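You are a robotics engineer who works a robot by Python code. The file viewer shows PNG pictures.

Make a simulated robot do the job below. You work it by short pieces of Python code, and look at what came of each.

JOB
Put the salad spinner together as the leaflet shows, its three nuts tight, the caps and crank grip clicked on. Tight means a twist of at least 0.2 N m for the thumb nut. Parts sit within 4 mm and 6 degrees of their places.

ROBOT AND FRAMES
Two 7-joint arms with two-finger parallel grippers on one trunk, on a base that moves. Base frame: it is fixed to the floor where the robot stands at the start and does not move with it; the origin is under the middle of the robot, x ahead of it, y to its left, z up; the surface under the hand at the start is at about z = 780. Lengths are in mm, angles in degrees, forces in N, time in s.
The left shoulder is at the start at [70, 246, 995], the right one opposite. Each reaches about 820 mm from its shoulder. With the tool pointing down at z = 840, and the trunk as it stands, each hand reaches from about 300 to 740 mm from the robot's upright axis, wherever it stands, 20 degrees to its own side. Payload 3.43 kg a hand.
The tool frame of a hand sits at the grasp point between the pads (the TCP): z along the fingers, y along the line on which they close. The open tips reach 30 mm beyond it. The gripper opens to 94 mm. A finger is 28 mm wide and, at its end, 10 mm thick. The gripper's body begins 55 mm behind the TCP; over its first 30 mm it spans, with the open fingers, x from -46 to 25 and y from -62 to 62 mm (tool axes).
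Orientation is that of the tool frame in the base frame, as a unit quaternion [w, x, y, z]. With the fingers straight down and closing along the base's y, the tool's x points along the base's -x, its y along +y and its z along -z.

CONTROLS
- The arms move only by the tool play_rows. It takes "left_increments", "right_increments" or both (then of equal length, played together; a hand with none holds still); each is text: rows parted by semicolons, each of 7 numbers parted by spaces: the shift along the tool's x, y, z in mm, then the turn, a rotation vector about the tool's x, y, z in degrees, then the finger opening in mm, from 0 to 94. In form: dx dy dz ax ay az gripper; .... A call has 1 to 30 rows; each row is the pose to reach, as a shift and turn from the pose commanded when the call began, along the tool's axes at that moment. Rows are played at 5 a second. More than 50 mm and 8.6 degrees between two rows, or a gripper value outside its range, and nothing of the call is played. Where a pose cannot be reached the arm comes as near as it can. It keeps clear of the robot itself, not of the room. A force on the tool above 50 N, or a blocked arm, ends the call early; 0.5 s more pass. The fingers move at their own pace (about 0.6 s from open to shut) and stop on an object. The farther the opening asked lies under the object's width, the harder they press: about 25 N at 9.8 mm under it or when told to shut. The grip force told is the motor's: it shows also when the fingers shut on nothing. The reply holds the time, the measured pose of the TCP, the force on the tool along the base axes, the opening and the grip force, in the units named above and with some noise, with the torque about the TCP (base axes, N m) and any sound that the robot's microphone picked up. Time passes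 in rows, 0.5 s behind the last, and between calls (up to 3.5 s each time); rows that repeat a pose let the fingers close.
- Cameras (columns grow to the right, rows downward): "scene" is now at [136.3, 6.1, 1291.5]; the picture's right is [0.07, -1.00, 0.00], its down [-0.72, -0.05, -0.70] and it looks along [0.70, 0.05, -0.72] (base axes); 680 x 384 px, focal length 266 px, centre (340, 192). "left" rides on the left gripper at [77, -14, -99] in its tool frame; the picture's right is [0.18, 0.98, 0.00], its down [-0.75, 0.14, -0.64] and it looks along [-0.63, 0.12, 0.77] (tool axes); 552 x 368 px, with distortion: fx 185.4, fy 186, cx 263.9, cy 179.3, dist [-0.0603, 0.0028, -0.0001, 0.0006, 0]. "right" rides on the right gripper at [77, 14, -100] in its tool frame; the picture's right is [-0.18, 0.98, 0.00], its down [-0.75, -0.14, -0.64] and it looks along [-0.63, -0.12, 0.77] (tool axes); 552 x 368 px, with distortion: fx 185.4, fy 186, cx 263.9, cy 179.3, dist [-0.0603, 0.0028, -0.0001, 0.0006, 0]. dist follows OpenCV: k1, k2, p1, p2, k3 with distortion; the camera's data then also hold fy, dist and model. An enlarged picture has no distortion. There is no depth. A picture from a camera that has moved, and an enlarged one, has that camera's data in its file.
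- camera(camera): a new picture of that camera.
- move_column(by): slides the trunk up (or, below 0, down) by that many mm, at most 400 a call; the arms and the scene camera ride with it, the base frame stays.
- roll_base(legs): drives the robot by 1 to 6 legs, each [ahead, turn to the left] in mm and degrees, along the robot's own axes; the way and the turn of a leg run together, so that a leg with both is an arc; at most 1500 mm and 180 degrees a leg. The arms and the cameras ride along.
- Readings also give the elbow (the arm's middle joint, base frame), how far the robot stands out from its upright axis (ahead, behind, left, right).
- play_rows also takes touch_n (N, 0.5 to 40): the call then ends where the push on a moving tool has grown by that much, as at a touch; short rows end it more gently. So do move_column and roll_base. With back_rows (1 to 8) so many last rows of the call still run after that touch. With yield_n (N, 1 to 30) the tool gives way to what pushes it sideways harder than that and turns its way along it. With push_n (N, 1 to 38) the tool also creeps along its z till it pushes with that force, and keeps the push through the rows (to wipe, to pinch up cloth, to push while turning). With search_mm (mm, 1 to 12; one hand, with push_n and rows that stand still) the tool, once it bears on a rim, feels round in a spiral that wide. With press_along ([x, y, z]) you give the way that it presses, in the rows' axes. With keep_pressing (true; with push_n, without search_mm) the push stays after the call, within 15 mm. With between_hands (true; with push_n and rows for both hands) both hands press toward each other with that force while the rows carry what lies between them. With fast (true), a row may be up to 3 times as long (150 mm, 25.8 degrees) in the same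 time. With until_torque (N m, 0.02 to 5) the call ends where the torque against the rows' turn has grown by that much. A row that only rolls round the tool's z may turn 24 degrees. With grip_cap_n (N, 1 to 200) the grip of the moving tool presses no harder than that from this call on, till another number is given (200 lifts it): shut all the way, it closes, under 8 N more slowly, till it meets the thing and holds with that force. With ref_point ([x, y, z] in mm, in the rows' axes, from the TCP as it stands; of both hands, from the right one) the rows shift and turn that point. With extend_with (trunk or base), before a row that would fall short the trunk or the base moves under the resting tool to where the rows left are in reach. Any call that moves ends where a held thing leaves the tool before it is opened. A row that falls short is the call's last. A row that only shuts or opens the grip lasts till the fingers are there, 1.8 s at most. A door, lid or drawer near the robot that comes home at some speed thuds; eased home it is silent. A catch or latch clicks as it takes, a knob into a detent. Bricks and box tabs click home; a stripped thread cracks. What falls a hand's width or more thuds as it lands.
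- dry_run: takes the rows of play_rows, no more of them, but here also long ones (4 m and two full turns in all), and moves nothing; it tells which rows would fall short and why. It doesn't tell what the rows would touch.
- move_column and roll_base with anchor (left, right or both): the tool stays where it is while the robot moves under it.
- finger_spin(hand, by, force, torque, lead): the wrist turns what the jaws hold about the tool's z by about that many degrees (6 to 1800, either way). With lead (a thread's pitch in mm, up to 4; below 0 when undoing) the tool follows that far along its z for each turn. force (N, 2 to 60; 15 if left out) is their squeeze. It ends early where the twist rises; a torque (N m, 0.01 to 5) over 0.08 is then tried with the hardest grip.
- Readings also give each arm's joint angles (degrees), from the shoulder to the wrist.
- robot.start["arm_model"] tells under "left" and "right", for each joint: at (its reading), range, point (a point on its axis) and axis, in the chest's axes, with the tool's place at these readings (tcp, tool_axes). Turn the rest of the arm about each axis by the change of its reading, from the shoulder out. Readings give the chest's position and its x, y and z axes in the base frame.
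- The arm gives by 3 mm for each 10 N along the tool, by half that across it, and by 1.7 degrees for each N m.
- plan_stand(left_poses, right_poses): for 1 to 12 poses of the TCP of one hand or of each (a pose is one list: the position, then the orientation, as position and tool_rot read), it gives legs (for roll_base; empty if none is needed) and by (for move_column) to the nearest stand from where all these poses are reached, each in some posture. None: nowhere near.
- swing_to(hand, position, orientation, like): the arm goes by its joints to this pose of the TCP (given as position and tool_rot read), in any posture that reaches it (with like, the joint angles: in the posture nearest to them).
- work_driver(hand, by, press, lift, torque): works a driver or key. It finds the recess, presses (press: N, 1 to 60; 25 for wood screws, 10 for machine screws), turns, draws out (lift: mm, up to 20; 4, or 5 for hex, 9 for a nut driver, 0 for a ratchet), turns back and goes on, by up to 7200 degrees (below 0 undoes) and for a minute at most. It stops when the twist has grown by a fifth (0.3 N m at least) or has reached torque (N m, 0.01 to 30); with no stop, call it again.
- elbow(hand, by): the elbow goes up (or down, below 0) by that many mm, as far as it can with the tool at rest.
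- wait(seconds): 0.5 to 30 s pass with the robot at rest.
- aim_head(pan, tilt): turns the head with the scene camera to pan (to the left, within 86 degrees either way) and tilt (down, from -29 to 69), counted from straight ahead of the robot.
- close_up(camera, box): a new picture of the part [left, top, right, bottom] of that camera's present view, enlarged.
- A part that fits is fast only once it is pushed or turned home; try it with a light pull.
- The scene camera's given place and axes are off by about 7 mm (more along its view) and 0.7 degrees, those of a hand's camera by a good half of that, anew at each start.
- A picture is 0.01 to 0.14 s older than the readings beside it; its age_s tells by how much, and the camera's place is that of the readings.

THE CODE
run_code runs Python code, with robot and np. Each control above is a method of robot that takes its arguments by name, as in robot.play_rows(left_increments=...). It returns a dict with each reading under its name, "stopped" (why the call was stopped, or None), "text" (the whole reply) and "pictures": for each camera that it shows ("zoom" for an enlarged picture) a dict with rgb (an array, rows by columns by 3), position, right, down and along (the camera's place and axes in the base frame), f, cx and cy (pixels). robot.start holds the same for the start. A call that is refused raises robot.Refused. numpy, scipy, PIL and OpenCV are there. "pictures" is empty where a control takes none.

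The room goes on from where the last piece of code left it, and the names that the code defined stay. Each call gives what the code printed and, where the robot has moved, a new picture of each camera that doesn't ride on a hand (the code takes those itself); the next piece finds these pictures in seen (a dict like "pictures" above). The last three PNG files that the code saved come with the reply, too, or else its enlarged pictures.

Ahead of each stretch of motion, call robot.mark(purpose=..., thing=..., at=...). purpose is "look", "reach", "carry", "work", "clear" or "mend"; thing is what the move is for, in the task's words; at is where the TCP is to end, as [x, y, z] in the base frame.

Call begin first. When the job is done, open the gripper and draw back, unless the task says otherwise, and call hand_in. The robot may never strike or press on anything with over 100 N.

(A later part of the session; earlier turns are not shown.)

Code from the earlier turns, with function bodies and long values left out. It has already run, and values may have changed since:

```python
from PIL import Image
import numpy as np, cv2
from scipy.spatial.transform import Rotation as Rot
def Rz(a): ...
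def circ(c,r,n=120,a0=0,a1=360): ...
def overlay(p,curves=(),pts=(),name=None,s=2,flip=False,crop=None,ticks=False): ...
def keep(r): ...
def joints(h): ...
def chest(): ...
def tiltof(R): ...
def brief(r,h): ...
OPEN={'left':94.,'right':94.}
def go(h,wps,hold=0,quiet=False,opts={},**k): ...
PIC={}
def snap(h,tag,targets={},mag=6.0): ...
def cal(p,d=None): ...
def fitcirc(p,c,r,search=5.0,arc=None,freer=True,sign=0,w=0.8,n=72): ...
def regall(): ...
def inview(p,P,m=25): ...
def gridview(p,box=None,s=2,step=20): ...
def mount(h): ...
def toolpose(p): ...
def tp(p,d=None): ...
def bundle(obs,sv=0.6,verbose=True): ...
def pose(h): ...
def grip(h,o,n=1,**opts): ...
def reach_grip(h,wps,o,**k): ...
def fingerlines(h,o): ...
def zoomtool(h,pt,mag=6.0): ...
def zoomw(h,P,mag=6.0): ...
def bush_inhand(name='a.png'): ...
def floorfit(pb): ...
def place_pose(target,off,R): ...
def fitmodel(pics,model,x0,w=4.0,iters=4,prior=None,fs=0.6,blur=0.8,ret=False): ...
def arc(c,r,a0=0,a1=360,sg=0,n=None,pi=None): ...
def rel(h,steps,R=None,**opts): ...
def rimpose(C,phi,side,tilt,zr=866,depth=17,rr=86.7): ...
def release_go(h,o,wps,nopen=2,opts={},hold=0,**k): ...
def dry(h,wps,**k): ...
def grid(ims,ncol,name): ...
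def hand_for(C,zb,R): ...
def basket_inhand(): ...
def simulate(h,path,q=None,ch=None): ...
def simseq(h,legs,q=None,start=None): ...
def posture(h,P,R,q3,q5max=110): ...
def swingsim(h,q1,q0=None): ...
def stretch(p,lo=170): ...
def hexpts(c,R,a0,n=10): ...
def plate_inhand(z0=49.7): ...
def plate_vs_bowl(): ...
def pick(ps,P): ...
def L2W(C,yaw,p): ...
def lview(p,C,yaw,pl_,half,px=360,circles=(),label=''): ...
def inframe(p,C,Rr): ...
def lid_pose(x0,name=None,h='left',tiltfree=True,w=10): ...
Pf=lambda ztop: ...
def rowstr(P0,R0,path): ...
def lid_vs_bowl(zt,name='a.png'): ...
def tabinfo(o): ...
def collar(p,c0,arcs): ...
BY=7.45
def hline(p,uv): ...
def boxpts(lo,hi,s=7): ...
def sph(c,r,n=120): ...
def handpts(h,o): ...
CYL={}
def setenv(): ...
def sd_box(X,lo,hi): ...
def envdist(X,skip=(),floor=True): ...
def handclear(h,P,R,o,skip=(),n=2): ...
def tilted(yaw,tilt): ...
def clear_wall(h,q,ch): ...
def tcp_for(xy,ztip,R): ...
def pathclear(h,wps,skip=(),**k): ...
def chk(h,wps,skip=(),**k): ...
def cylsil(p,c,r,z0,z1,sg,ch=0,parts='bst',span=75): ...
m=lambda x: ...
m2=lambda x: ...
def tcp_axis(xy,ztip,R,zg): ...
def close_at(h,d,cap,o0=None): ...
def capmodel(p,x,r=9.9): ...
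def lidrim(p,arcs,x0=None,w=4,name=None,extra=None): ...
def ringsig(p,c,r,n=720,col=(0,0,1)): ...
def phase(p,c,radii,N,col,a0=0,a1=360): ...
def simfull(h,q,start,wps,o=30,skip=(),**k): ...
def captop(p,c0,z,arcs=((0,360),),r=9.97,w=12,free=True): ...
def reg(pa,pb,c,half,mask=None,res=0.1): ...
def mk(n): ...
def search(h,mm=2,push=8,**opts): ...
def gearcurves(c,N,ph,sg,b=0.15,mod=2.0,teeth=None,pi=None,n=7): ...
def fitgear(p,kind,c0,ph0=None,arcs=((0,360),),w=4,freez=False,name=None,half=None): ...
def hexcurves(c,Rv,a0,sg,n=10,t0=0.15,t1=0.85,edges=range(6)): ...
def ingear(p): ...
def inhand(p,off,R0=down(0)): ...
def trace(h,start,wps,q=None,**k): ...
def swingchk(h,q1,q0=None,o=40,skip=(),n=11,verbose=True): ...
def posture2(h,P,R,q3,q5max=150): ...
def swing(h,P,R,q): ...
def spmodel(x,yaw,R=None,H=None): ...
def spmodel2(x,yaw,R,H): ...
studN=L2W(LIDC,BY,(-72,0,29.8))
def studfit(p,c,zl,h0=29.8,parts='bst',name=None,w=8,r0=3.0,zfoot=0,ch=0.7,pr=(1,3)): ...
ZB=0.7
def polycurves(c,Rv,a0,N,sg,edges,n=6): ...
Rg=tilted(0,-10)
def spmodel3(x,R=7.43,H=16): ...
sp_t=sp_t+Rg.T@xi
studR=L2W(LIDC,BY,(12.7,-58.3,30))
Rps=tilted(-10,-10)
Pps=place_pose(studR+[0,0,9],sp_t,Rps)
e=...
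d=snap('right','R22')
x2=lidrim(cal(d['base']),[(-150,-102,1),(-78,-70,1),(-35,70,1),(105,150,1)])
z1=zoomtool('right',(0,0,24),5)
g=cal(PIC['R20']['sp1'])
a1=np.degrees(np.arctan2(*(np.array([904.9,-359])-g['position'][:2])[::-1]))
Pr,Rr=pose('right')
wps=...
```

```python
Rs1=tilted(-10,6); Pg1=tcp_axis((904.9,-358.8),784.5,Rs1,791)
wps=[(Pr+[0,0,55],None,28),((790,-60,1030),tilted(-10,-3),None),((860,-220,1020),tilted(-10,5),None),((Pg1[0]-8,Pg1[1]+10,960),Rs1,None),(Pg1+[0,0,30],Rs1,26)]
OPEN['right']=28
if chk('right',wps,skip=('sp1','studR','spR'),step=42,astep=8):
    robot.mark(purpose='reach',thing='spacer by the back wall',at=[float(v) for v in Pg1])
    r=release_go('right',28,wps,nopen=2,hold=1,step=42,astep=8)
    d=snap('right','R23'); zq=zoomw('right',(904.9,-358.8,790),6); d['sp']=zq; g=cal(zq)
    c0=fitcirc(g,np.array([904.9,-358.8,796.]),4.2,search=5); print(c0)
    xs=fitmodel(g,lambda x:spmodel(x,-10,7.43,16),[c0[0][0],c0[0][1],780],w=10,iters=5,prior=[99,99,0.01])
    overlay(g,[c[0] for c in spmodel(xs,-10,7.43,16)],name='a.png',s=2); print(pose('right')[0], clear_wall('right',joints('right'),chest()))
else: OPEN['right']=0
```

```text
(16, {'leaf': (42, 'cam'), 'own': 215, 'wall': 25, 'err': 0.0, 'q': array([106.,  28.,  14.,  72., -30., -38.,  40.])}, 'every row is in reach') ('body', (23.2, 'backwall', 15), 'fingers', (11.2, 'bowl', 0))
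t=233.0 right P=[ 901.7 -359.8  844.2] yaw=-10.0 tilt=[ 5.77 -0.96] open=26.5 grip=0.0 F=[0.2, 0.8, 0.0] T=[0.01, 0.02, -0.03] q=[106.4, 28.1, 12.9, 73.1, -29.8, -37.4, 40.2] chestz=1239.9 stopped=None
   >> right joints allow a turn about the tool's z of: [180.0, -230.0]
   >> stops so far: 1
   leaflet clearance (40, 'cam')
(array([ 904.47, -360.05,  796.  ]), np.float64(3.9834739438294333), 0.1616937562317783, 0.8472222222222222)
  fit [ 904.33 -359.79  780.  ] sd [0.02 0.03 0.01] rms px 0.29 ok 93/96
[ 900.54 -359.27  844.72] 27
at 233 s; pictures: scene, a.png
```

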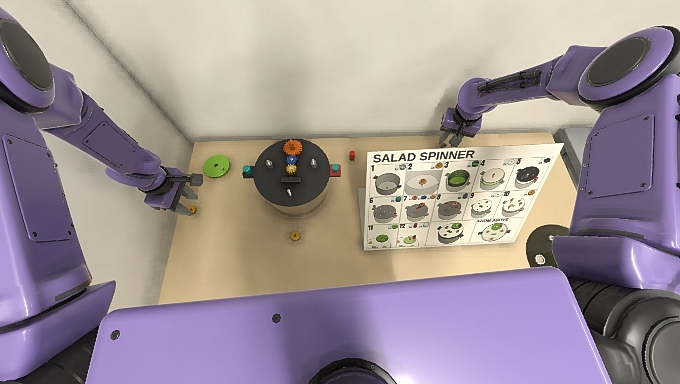

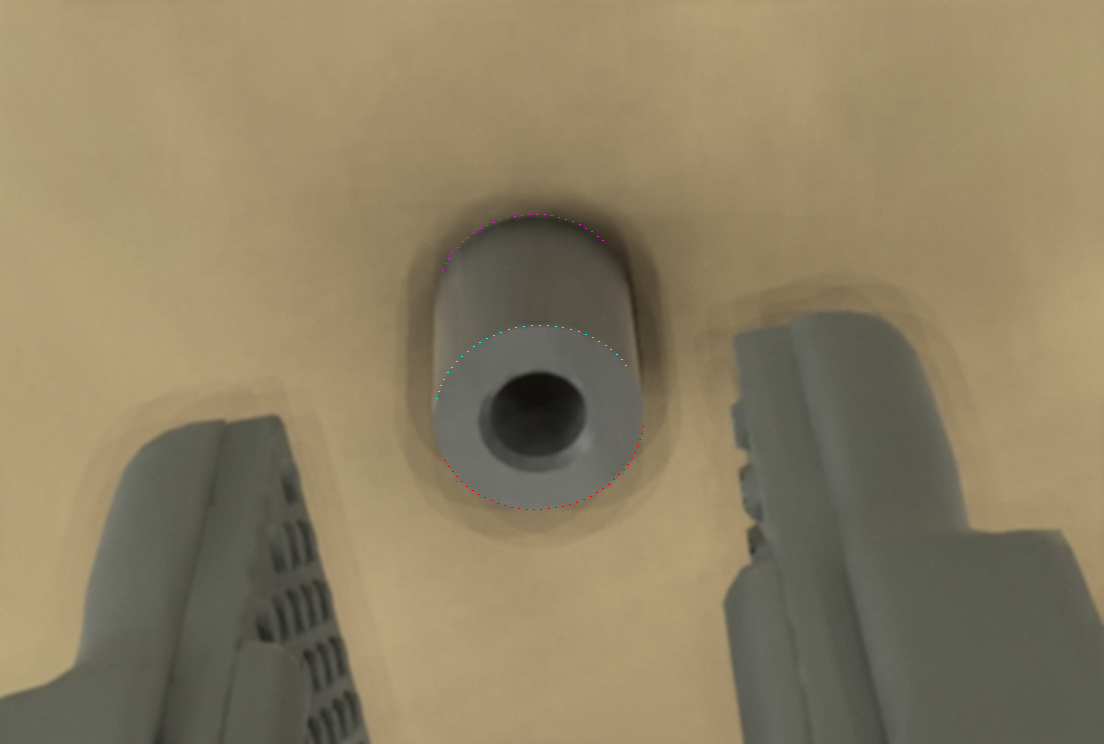

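```python
Pg1=tcp_axis((904.35,-359.85),784.5,Rs1,791)
wps=[(Pg1+[0,0,12],Rs1,24),(Pg1,Rs1,24)]
if chk('right',wps,skip=('sp1',),step=14):
    go('right',wps,hold=1,step=14)
    zq=zoomw('right',(904.3,-359.8,790),6); g=cal(zq)
    xs=fitmodel(g,lambda x:spmodel(x,-10,7.43,16),[904.3,-359.8,780],w=14,iters=6,prior=[99,99,0.01])
    Pr,Rr=pose('right'); t=Rr.T@(xs-Pr); print(Pr,t)
    if abs(t[1])<2 and abs(t[0])<3:
        close_at('right',Rr@np.array([0,t[1],0]),6)
        Rg=tilted(0,6); sp_t=np.array([t[0],0,t[2]])
        zq=zoomtool('right',(0,0,26),6); gi=inhand(zq,sp_t,Rg)
        xi=fitmodel(gi,spmodel3,[0,0,0],w=8,iters=6,prior=[99,99,0.01]); overlay(gi,[c[0] for c in spmodel3(xi)],name='a.png',s=2)
        sp_t=sp_t+Rg.T@xi; print(sp_t)
        Pr,Rr=pose('right'); Rps=tilted(0,6); Pps=place_pose(studN+[0,0,9],sp_t,Rps)
        wps=[(Pr+[-2,0,50],None,None),(Pr+[-10,15,190],None,None),((840,-130,1030),tilted(-5,6),None),((760,20,1030),Rps,None),(Pps+[10,-5,45],Rps,None),(Pps,Rps,None)]
        chk('right',wps,skip=('sp1',),step=40); trace('right',(Pr,Rr),wps+[(Pps+[0,0,-39],None,None)],step=40)
```

```text
(4, {'leaf': (39, 'cam'), 'own': 308, 'wall': 26, 'err': 0.0, 'q': array([100.,  27.,  15.,  68., -29., -36.,  39.])}, 'every row is in reach') ('body', (23.9, 'backwall', 2), 'fingers', (47.6, 'backwall', 2))
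t=234.2 right P=[ 904.6 -359.5  814.3] yaw=-10.0 tilt=[ 5.77 -0.96] open=23.9 grip=0.1 F=[0.5, -0.4, -0.3] T=[-0.02, -0.02, -0.02] q=[99.9, 27.2, 14.8, 67.5, -28.9, -36.4, 38.4] chestz=1239.9 stopped=None
   >> right joints allow a turn about the tool's z of: [180.0, -230.0]
   >> stops so far: 1
   leaflet clearance (39, 'cam')
  fit [ 905.13 -359.36  780.  ] sd [0.03 0.04 0.01] rms px 0.47 ok 71/96
[ 904.03 -358.93  813.62] [ 2.29 -0.25 33.56]
t=235.5 right P=[ 904.6 -359.6  813.6] yaw=-10.0 tilt=[ 6.11 -0.99] open=14.2 grip=4.6 F=[-0.3, 0.2, 0.3] T=[0.01, -0.01, 0.0] q=[100.1, 27.1, 14.7, 67.7, -29.0, -36.0, 38.5] chestz=1239.9 stopped=None
   >> left_mean force: [-0.24, -0.09, 0.06]
   >> right_mean force: [0.16, 0.26, 0.26]
   >> right joints allow a turn about the tool's z of: [180.0, -230.0]
   >> stops so far: 1
  fit [-0.34  0.12 -0.  ] sd [0.03 0.06 0.01] rms px 0.51 ok 53/69
[ 2.63  0.12 33.53]
(20, {'leaf': (42, 'cam'), 'own': 142, 'wall': 25, 'err': 0.0, 'q': array([129., -21.,  46.,  93., -33., -49., 104.])}, 'every row is in reach') ('body', (22.2, 'backwall', 0), 'fingers', (11.7, 'studN', 19))
    [ 904. -359.  832.] [104.  28.  14.  70. -29. -37.  39.] 308 (42, 'cam') 25 0.0
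    [ 902. -358.  866.] [110.  28.  12.  75. -29. -38.  41.] 305 (44, 'cam') 26 0.0
    [ 900. -355.  906.] [117.  28.  10.  80. -29. -41.  43.] 299 (46, 'cam') 28 0.0
    [ 898. -351.  945.] [124.  29.   9.  84. -28. -45.  44.] 291 (44, 'cam') 29 0.0
    [ 894. -342.  984.] [130.  28.   9.  87. -27. -48.  46.] 281 (50, 'cam') 31 0.0
    [ 886. -312. 1007.] [134.  25.  10.  90. -25. -50.  49.] 266 (60, 'cam') 35 0.0
    [ 876. -274. 1013.] [134.  21.  12.  92. -24. -49.  53.] 252 (60, 'cam') 40 0.0
    [ 867. -236. 1017.] [135.  17.  14.  94. -23. -49.  56.] 241 (60, 'cam') 44 0.0
    [ 857. -197. 1022.] [135.  12.  17.  94. -21. -50.  59.] 231 (61, 'cam') 49 0.0
    [ 847. -159. 1026.] [134.   8.  19.  93. -19. -50.  62.] 222 (62, 'cam') 54 0.0
    [ 834. -121. 1029.] [134.   4.  22.  92. -18. -51.  65.] 214 (60, 'cam') 62 0.0
    [ 816.  -85. 1030.] [134.  -0.  25.  92. -17. -51.  68.] 208 (60, 'cam') 75 0.0
    [ 797.  -50. 1030.] [134.  -4.  28.  91. -16. -52.  71.] 202 (73, 'cam') 89 0.0
    [ 779.  -15. 1030.] [134.  -8.  31.  89. -15. -53.  74.] 196 (74, 'body') 103 0.0
    [ 754.   16. 1028.] [134. -12.  33.  89. -14. -53.  77.] 187 (77, 'body') 123 0.0
    [ 721.   38. 1024.] [136. -16.  36.  90. -13. -52.  81.] 170 (81, 'body') 152 0.0
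    [ 685.   55. 1019.] [139. -20.  39.  93. -13. -50.  84.] 151 (92, 'body') 185 0.0
    [ 651.   71. 1007.] [137. -20.  44.  94. -20. -50.  94.] 143 (109, 'body') 216 0.0
    [636.  78. 972.] [129. -20.  46.  93. -33. -50. 104.] 154 (114, 'body') 230 0.0
    [634.  79. 943.] [122. -20.  46.  92. -41. -50. 109.] 166 (112, 'body') 232 0.0
    [634.  79. 929.] [120. -21.  44.  91. -42. -49. 109.] 167 (111, 'body') 232 0.0
at 236 s; pictures: scene, a.png
```

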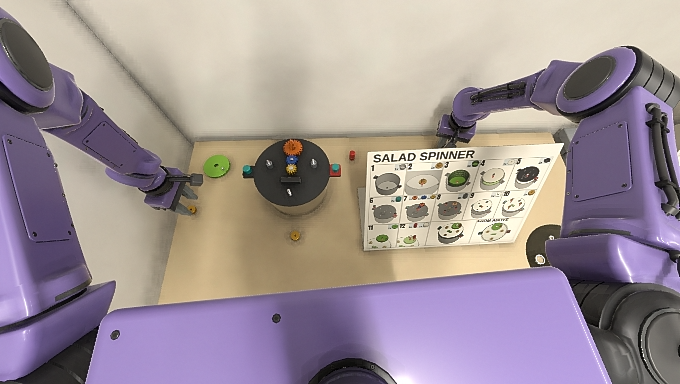

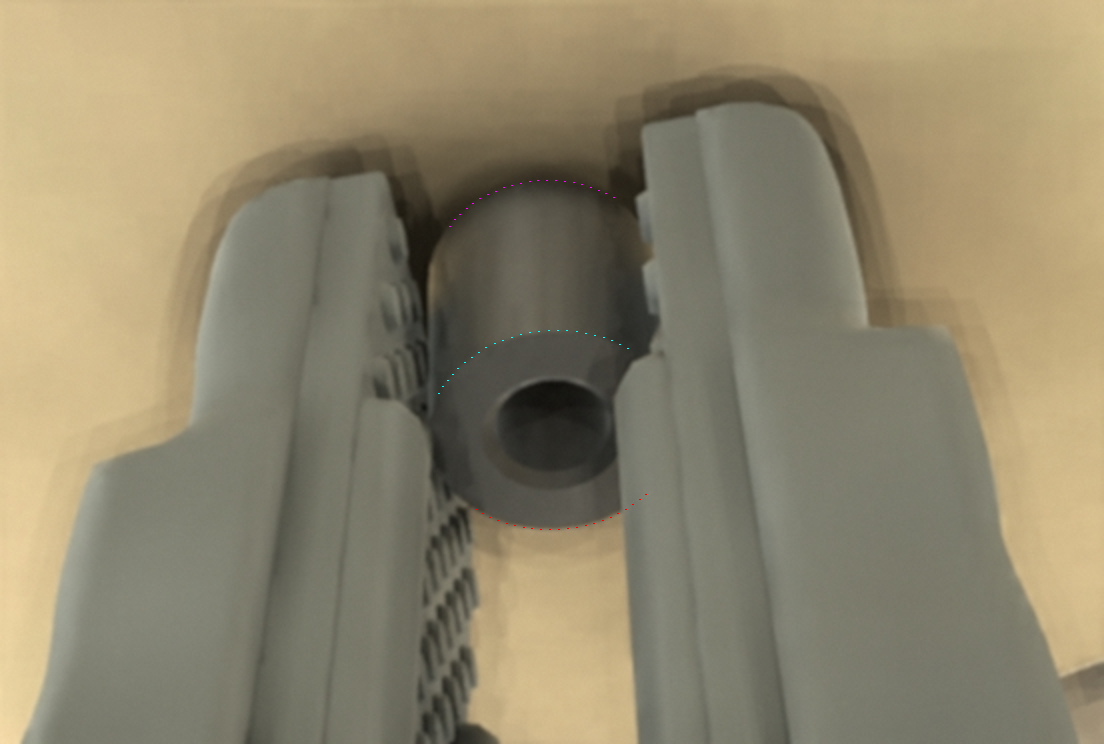

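```python
sp_t=np.array([2.3,0.12,34.0]); Pps=place_pose(studN+[0,0,14],sp_t,Rps)
Pv=np.array([780,-20,1030.])
wps=[(Pr+[-2,0,50],None,None),(Pr+[-10,15,190],None,None),((840,-130,1030),tilted(-5,6),None),(Pv,Rps,None)]
q0=simfull('right',joints('right'),(Pr,Rr),wps,o=14,skip=('sp1',),step=40)
qn_=posture2('right',Pps,Rps,53); print(qn_.round()); swingchk('right',qn_,q0,o=14,n=11)
simfull('right',qn_,(Pps,Rps),[(Pps+[0,0,-44],None,None)],o=14,skip=('studN',))
```

```text
15 {'leaf': (42, 'cam'), 'own': 196, 'wall': 25, 'err': 0.0, 'q': array([134.,  -8.,  30.,  90., -15., -52.,  72.])} body (22.0, 'backwall', 819) fingers (46.9, 'backwall', 819)
[120. -13.  53.  94. -46. -60. 116.]
   [ 779.  -21. 1026.] leaf 71 own 197 wall 102 [ 6. -0.] 0 (61.8, 'leaflet') (81.6, 'leaflet')
   [ 765.  -11. 1017.] leaf 61 own 195 wall 113 [ 5. -1.] 0 (53.5, 'leaflet') (69.2, 'studR')
   [ 750.   -1. 1009.] leaf 55 own 194 wall 125 [ 5. -2.] 0 (51.1, 'leaflet') (54.5, 'studR')
   [ 736.    8. 1001.] leaf 53 own 192 wall 137 [ 5. -2.] 0 (55.2, 'leaflet') (44.2, 'studR')
   [721.  18. 995.] leaf 54 own 191 wall 149 [ 5. -2.] 1 (64.2, 'leaflet') (38.3, 'studR')
   [707.  28. 989.] leaf 59 own 189 wall 162 [ 5. -2.] 1 (74.2, 'leaflet') (34.1, 'studR')
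   [692.  38. 984.] leaf 68 own 187 wall 176 [ 5. -2.] 1 (83.5, 'leaflet') (33.3, 'studR')
   [678.  48. 980.] leaf 78 own 184 wall 190 [ 5. -2.] 1 (92.7, 'leaflet') (38.2, 'handle')
   [663.  58. 977.] leaf 89 own 180 wall 204 [ 5. -2.] 1 (102.2, 'studN') (24.1, 'studN')
   [648.  68. 974.] leaf 102 own 169 wall 218 [ 6. -1.] 0 (101.3, 'studN') (17.4, 'studN')
   [634.  79. 973.] leaf 115 own 157 wall 232 [6. 0.] 0 (101.7, 'studN') (17.8, 'studN')
3 {'leaf': (111, 'body'), 'own': 163, 'wall': 232, 'err': 0.0, 'q': array([115., -16.,  49.,  91., -50., -55., 116.])} body (76.7, 'handle', 929) fingers (2.1, 'bowl', 929)
at 236 s; pictures: none, as the robot has not moved
```

```python
robot.mark(purpose='carry',thing='spacer',at=[float(v) for v in Pps+[0,0,-44]])
r=go('right',wps,step=40)
if r['stopped'] is None:
    swingchk('right',qn_,o=14,n=4)
    swing('right',Pps,Rps,qn_)
    d=snap('right','R24'); x=lidrim(cal(d['base']),[(-178,-102,1),(-78,-45,1),(45,78,1),(105,178,1)],name='a.png')
    z1=zoomw('right',studN+[0,0,-3],5); d['st']=z1
    st=studfit(cal(z1),L2W(x,BY,(-72,0,0)),x[2]+ZB,h0=18,parts='bs',name='b.png',w=12)
    xi=fitmodel(inhand(z1,sp_t,Rg),spmodel3,[0,0,0],w=6,iters=6,prior=[99,99,0.01])
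    Pr,Rr=pose('right'); e=st[:2]-(Pr+Rr@(sp_t+Rg.T@xi))[:2]; print('bottom',Pr+Rr@sp_t,e,tiltof(Rr),tiltof(Rps), Rz(BY).T@np.r_[st[:2]-x[:2],0])
```

```text
t=239.1 right P=[ 777.4  -16.5 1030.3] yaw=0.1 tilt=[ 5.95 -0.11] open=14.2 grip=4.2 F=[0.0, -0.1, -0.1] T=[-0.01, -0.01, -0.01] q=[134.4, -8.2, 30.5, 89.8, -14.8, -52.7, 72.4] chestz=1239.9 stopped=None
   >> right joints allow a turn about the tool's z of: [40.0, -290.0]
   >> stops so far: 1
   leaflet clearance (74, 'body')
   [ 778.  -17. 1030.] leaf 74 own 196 wall 104 [ 6. -0.] 0 (64.3, 'leaflet') (83.1, 'leaflet')
   [ 730.   14. 1002.] leaf 55 own 191 wall 142 [ 5. -2.] 1 (60.1, 'leaflet') (44.6, 'studR')
   [682.  45. 982.] leaf 75 own 185 wall 185 [ 5. -2.] 1 (90.8, 'leaflet') (37.6, 'studR')
   [634.  79. 973.] leaf 115 own 157 wall 232 [6. 0.] 0 (101.6, 'studN') (17.8, 'studN')
t=240.6 right P=[633.2  78.6 972.7] yaw=0.2 tilt=[5.95 0.01] open=14.2 grip=4.0 F=[-0.6, -0.6, -0.2] T=[-0.01, 0.03, 0.02] q=[115.7, -10.0, 56.4, 93.7, -51.0, -64.5, 119.5] chestz=1240.0 stopped=None
   >> stops so far: 1
   wall 233 leaf (116, 'body')
  fit [706.51  87.68 893.05] sd [0.2  0.2  0.46] rms px 0.45 ok 91/106
  fit [636.46  78.58   3.11  18.  ] sd [0.07 0.03 0.04 3.  ] rms px 0.24 ok 63/63
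  fit [-0.18 -0.13  0.  ] sd [0.04 0.08 0.01] rms px 0.40 ok 58/69
bottom [634.92  79.71 938.44] [ 1.71 -0.99] [6.05 0.02] [5.99 0.  ] [-70.63   0.06   0.  ]
at 241 s; pictures: scene, a.png, b.png
```

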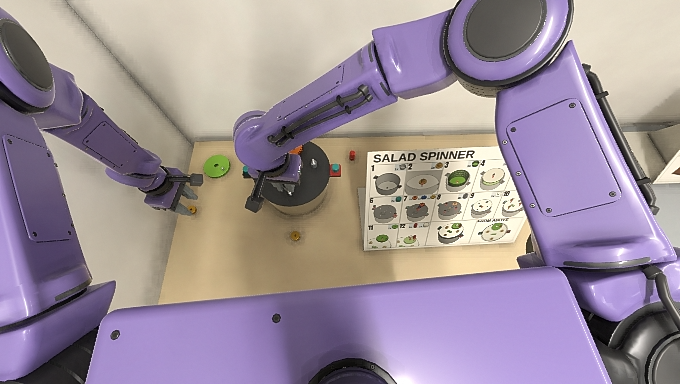

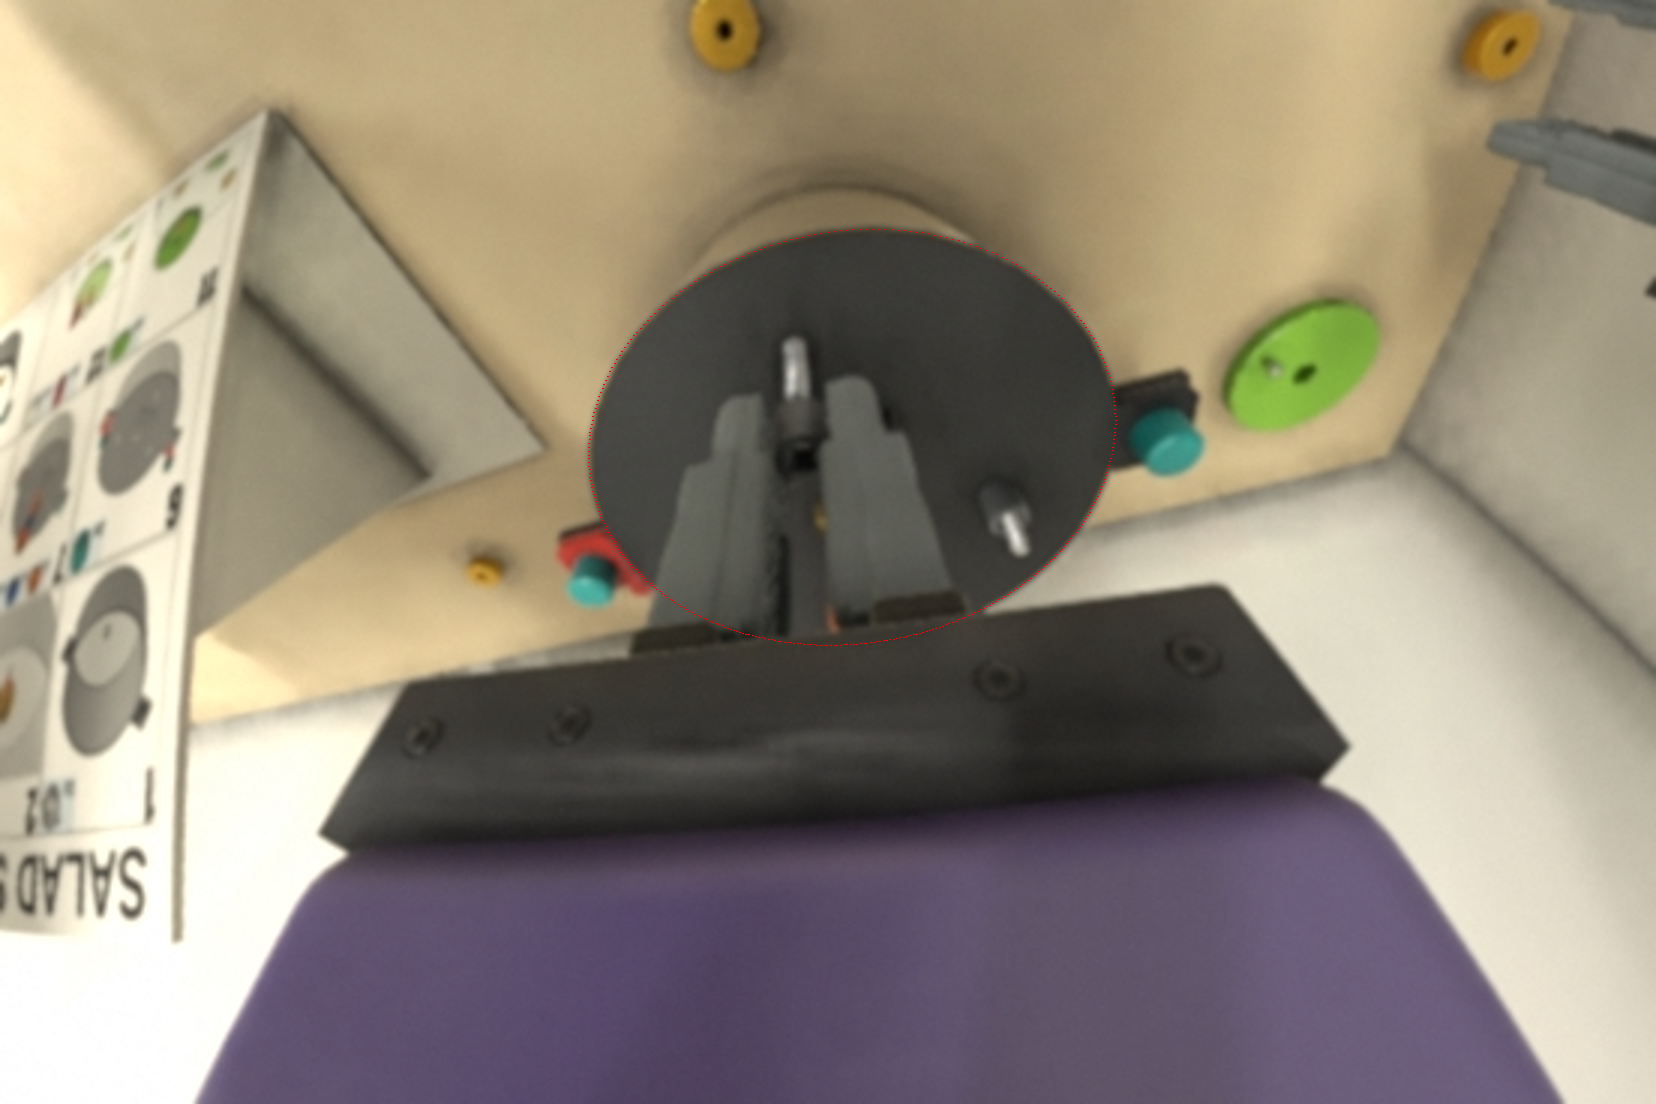

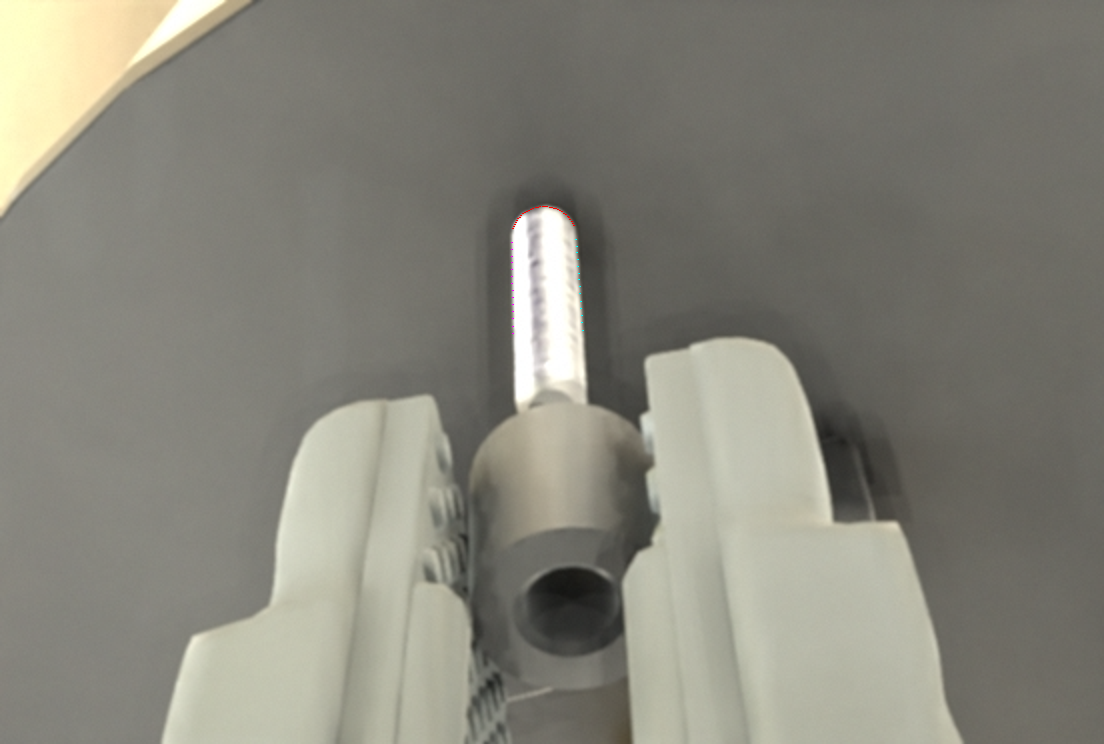

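```python
x=lidrim(cal(d['base']),[(-135,-102,1),(-78,-65,1),(25,78,1),(105,140,1)])
st=studfit(cal(z1),st[:2],x[2]+0.9,h0=18,parts='bs',w=8)
e=st[:2]-(Pr+Rr@(sp_t+Rg.T@xi))[:2]; print(e,Rz(BY).T@np.r_[st[:2]-x[:2],0], (Pr+Rr@sp_t)[2]-x[2])
if np.linalg.norm(e)<2.5:
    H=(Pr+Rr@sp_t)[2]-x[2]-0.9
    r=rel('right',[(e[0],e[1],z) for z in (-4,-9,-13,-17,-22,-27,-32,-37,-H+2.5,-H+0.5,-H-1.3)],touch_n=2.5)
    d=snap('right','R25'); x2=lidrim(cal(d['base']),[(-135,-102,1),(-78,-65,1),(35,78,1),(105,140,1)])
    Pr,Rr=pose('right'); print('bottom',Pr+Rr@sp_t, Rz(BY).T@(Pr+Rr@sp_t-x2))
    z1=zoomtool('right',(0,0,24),5); d['st']=z1
    xi=fitmodel(inhand(z1,sp_t,Rg),lambda x:spmodel3(x)[1:],[0,0,0],w=6,iters=6,prior=[99,99,0.01])
    Image.fromarray(z1['rgb']).resize((1104,736),Image.BICUBIC).save('b.png')
```

```text
fit [707.12  87.67 893.35] sd [0.33 0.22 0.4 ] rms px 0.21 ok 59/65
  fit [636.21  78.62   3.1   18.  ] sd [0.07 0.03 0.04 3.  ] rms px 0.24 ok 63/63
[ 1.47 -0.96] [-71.49   0.22   0.  ] 45.095384194710505
t=242.1 right P=[636.5  79.6 958.7] yaw=0.2 tilt=[5.95 0.01] open=14.2 grip=4.1 F=[-0.2, 0.1, -0.2] T=[0.02, 0.02, 0.0] q=[114.6, -10.9, 54.9, 92.8, -52.0, -62.7, 118.8] chestz=1240.0 stopped=stopped in row 5 (right hand): the force on the tool changed by as much as was asked; the commanded pose now lies on the row's line, as far along as the tool got
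   >> right joints allow a turn about the tool's z of: [60.0, -310.0]
   >> stops so far: 1
   >> stopped in row 5 (right hand): the force on the tool changed by as much as was asked; the commanded pose now lies on the row's line, as far along as the tool got
  fit [707.53  88.3  894.34] sd [0.31 0.21 0.39] rms px 0.24 ok 54/60
bottom [637.27  79.96 925.9 ] [-70.74   0.84  31.56]
  fit [-0.45 -0.27  0.  ] sd [0.05 0.09 0.01] rms px 0.55 ok 38/47
at 242 s; pictures: scene, b.png
```

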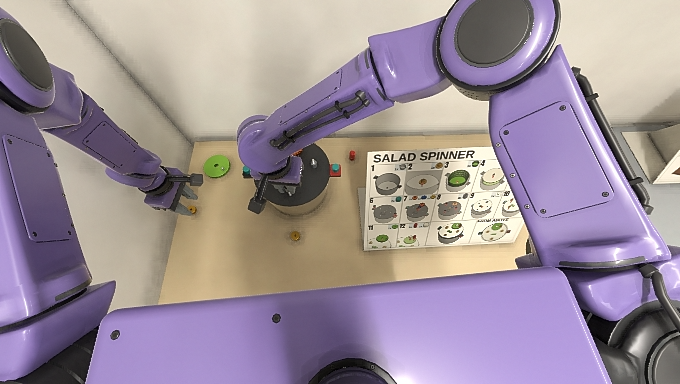

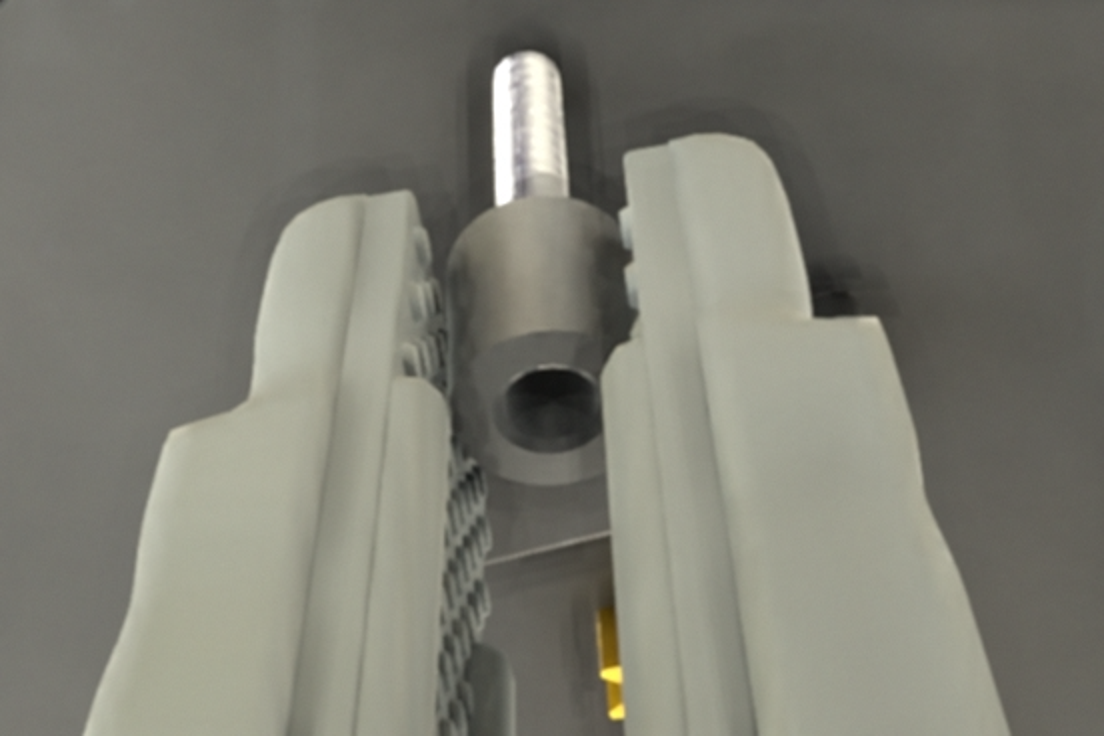

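```python
gi=inhand(z1,sp_t,Rg)
def spmodel4(x,R=7.43,H=16):
    Rt=Rot.from_euler('y',x[2],degrees=True).as_matrix(); o=np.array([x[0],x[1],0]); out=[]
    for P,N,sg,pi in [arc((0,0,H),R,-50,40,0),arc((0,0,H),R,135,235,0),arc((0,0,0),R,125,235,-1),arc((0,0,H),4.27,-60,50,0)]:
        out.append(((P-[0,0,8])@Rt.T+[0,0,8+x[3]]+o,N@Rt.T,sg,pi))
    return out
for zz in (PIC['R24']['st'],z1):
    gi=inhand(zz,sp_t,Rg)
    xi=fitmodel(gi,spmodel4,[0,0,0,0],w=8,iters=6,prior=[99,99,20,0.01])
overlay(gi,[c[0] for c in spmodel4(xi)],name='a.png',s=2)
for zb_ in (0.9,1.5):
    st=studfit(cal(z1),(636.3,79),x2[2]+zb_,h0=16,parts='bs',w=10,name='b.png'); print(st[:2]-(Pr+Rr@sp_t)[:2])
zs=zoomw('scene',studN); Image.fromarray(zs['rgb']).resize((1360,768),Image.BICUBIC).save('c.png')
```

```text
fit [-0.23 -0.12  0.43 -0.  ] sd [0.03 0.05 0.24 0.01] rms px 0.23 ok 87/101
  fit [-0.24 -0.16  3.69 -0.  ] sd [0.03 0.05 0.24 0.01] rms px 0.29 ok 85/101
  fit [636.48  79.27   3.07  16.  ] sd [0.06 0.03 0.03 3.  ] rms px 0.18 ok 63/63
[-0.79 -0.69]
  fit [636.16  79.31   3.06  16.  ] sd [0.06 0.03 0.03 3.  ] rms px 0.18 ok 63/63
[-1.11 -0.65]
at 242 s; pictures: a.png, b.png, c.png
```

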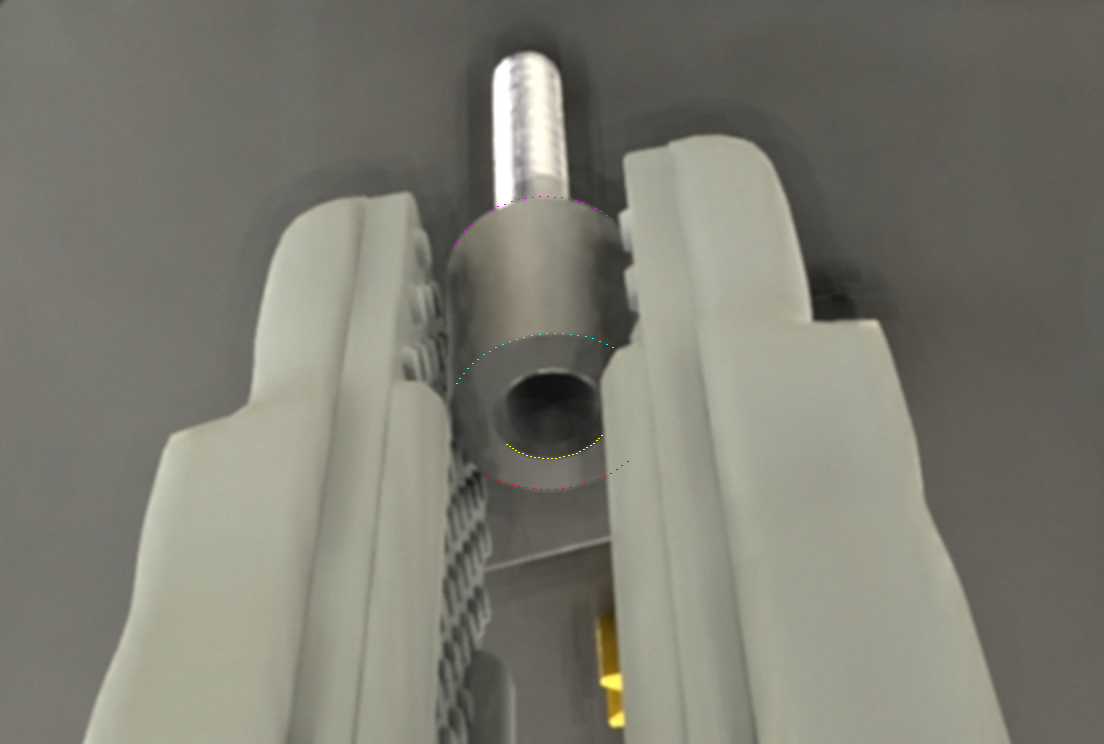

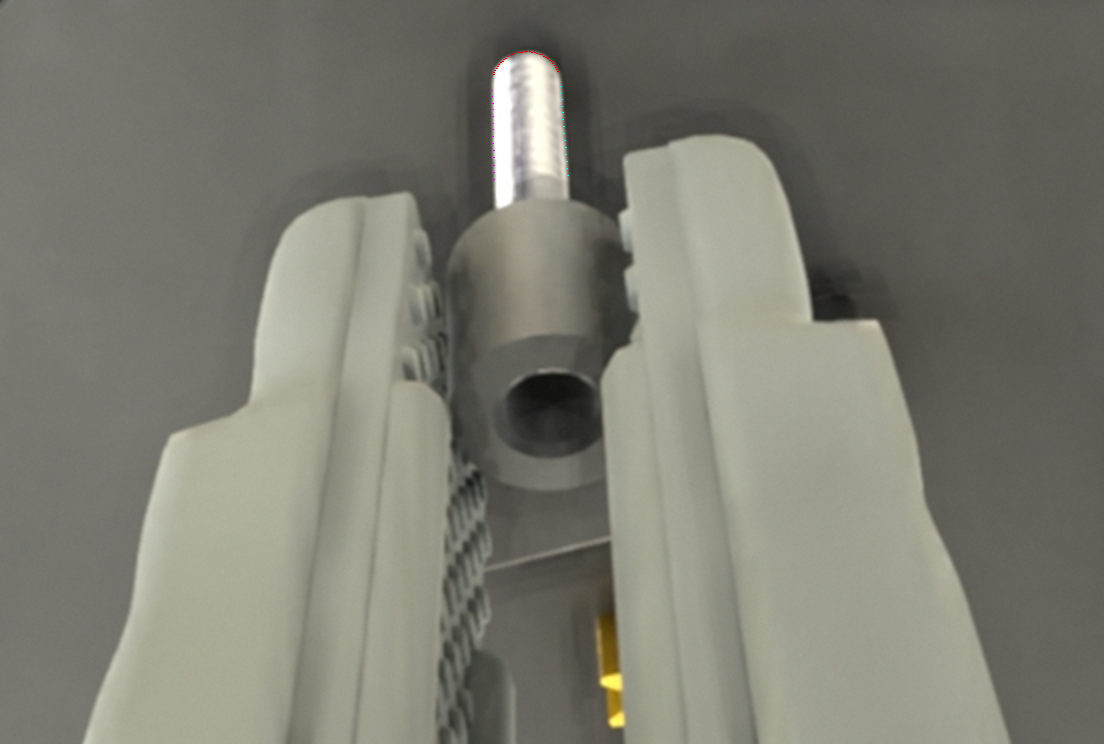

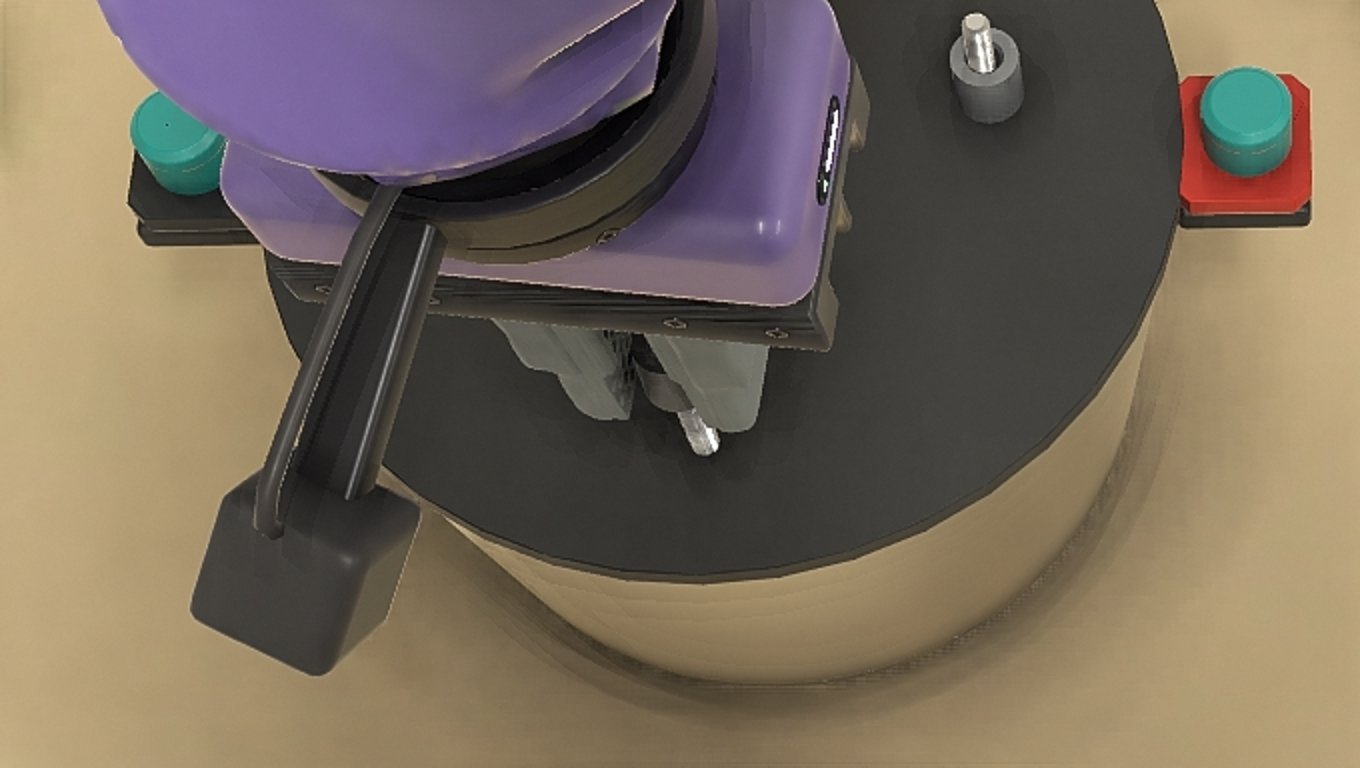

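```python
mid_t=sp_t+Rg.T@np.array([xi[0],xi[1],8]); Rg2=tilted(0,9.3); sp_t2=mid_t+Rg2.T@np.array([0,0,-8.])
Rp2=tilted(0,9.3); bz=(Pr+Rr@sp_t)[2]; tg=np.array([636.1,79.3,bz])
path=[(place_pose(tg+[0,0,z],sp_t2,Rp2),Rp2,0) for z in (0.6,0.4,-1.5,-4,-9,-14,-19,-24,-27.5,-29.5,-31.3)]
P0,R0=pose('right')
robot.mark(purpose='mend',thing='spacer caught on the stud tip',at=[float(v) for v in path[-1][0]])
r=keep(robot.play_rows(right_increments=rowstr(P0,R0,path),touch_n=2.5)); brief(r,'right')
d=snap('right','R26'); x2=lidrim(cal(d['base']),[(-135,-102,1),(-78,-65,1),(35,78,1),(105,140,1)])
Pr,Rr=pose('right'); print('bottom',Pr+Rr@sp_t2, Rz(BY).T@(Pr+Rr@sp_t2-x2))
z1=zoomtool('right',(0,0,24),5); d['st']=z1
Image.fromarray(z1['rgb']).resize((1104,736),Image.BICUBIC).save('b.png')
```

```text
t=243.6 right P=[632.9  77.3 958.8] yaw=-0.3 tilt=[ 9.25 -0.14] open=14.2 grip=4.2 F=[0.0, -0.9, -0.4] T=[-0.02, 0.02, 0.0] q=[117.0, -13.0, 53.7, 94.5, -54.3, -60.9, 122.6] chestz=1240.0 stopped=stopped in row 5 (right hand): the force on the tool changed by as much as was asked; the commanded pose now lies on the row's line, as far along as the tool got
   >> right joints allow a turn about the tool's z of: [40.0, -310.0]
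   >> stops so far: 1
   >> stopped in row 5 (right hand): the force on the tool changed by as much as was asked; the commanded pose now lies on the row's line, as far along as the tool got
  fit [707.58  87.63 893.48] sd [0.32 0.21 0.37] rms px 0.16 ok 54/60
bottom [635.96  77.94 924.7 ] [-72.27  -0.32  31.22]
at 244 s; pictures: scene, b.png
```

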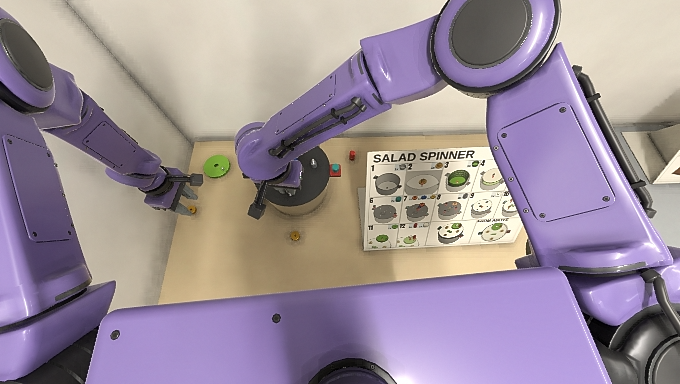

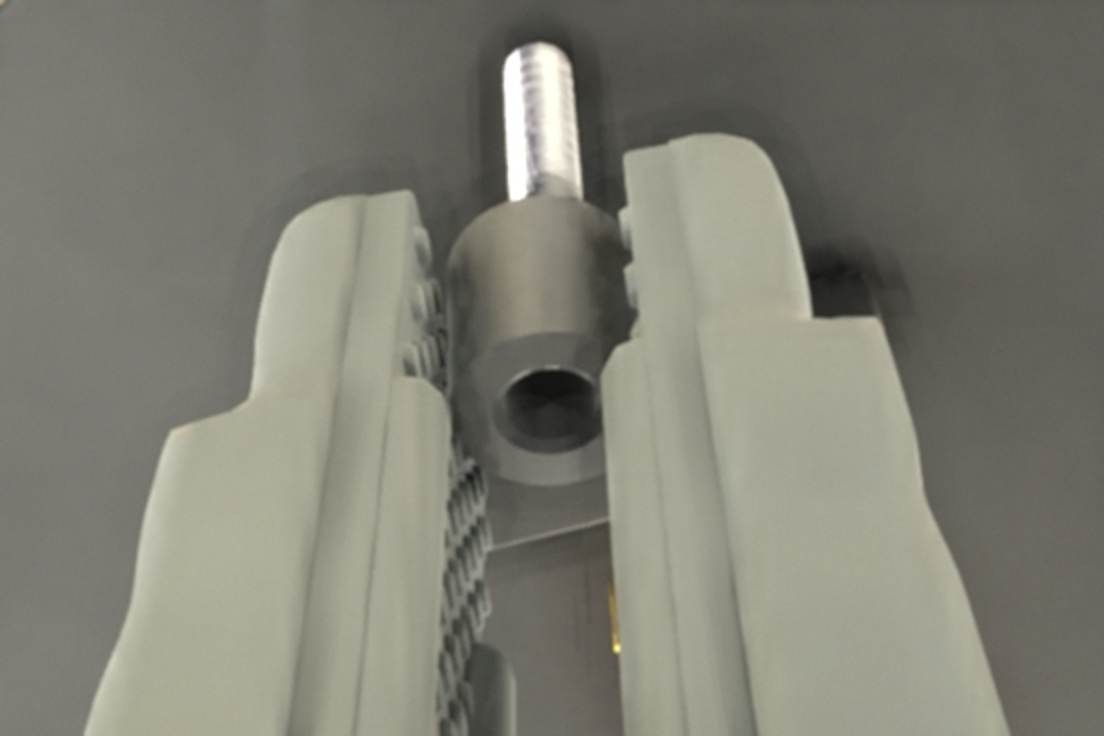

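```python
gi=inhand(z1,sp_t2,Rg2)
xi=fitmodel(gi,spmodel4,[0,0,0,0],w=8,iters=6,prior=[99,99,20,0.01])
print(tiltof(Rr))
for zb_ in (0.9,1.5):
    st=studfit(cal(z1),(636.3,78.5),x2[2]+zb_,h0=17,parts='bs',w=10,name='b.png'); print(st[:2]-(Pr+Rr@sp_t2)[:2])
# stud relative to the spacer, using the contact (tip at the spacer's bottom) as the depth gauge
st=studfit(gi,(0,0),-30,h0=17,parts='bs',w=10); print(st[:2]-xi[:2])
zq=zoomtool('right',(2,0,42),6); gi=inhand(zq,sp_t2,Rg2); xi=fitmodel(gi,spmodel4,[0,0,0,0],w=8,iters=6,prior=[99,99,20,0.01]); st=studfit(gi,(0,0),-30,h0=17,parts='bs',w=10); print(st[:2]-xi[:2])
overlay(gi,[c[0] for c in spmodel4(xi)]+[circ((st[0],st[1],0),3),circ((xi[0],xi[1],0),3.45)],name='a.png',s=2)
```

```text
fit [ 0.02 -0.01  0.75  0.  ] sd [0.03 0.05 0.24 0.01] rms px 0.27 ok 83/101
[ 9.18 -0.09]
  fit [636.68  78.48   3.07  17.  ] sd [0.07 0.03 0.03 3.  ] rms px 0.17 ok 63/63
[0.72 0.54]
  fit [636.32  78.53   3.06  17.  ] sd [0.07 0.03 0.03 3.  ] rms px 0.18 ok 63/63
[0.36 0.58]
  fit [ 0.57  0.58  3.07 17.  ] sd [0.06 0.03 0.03 3.  ] rms px 0.17 ok 63/63
[0.54 0.59]
  fit [ 0.01  0.03  0.74 -0.  ] sd [0.03 0.04 0.21 0.01] rms px 0.23 ok 84/101
  fit [ 0.56  0.64  3.05 17.  ] sd [0.05 0.02 0.03 3.  ] rms px 0.14 ok 63/63
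[0.55 0.61]
at 244 s; pictures: b.png, a.png
```

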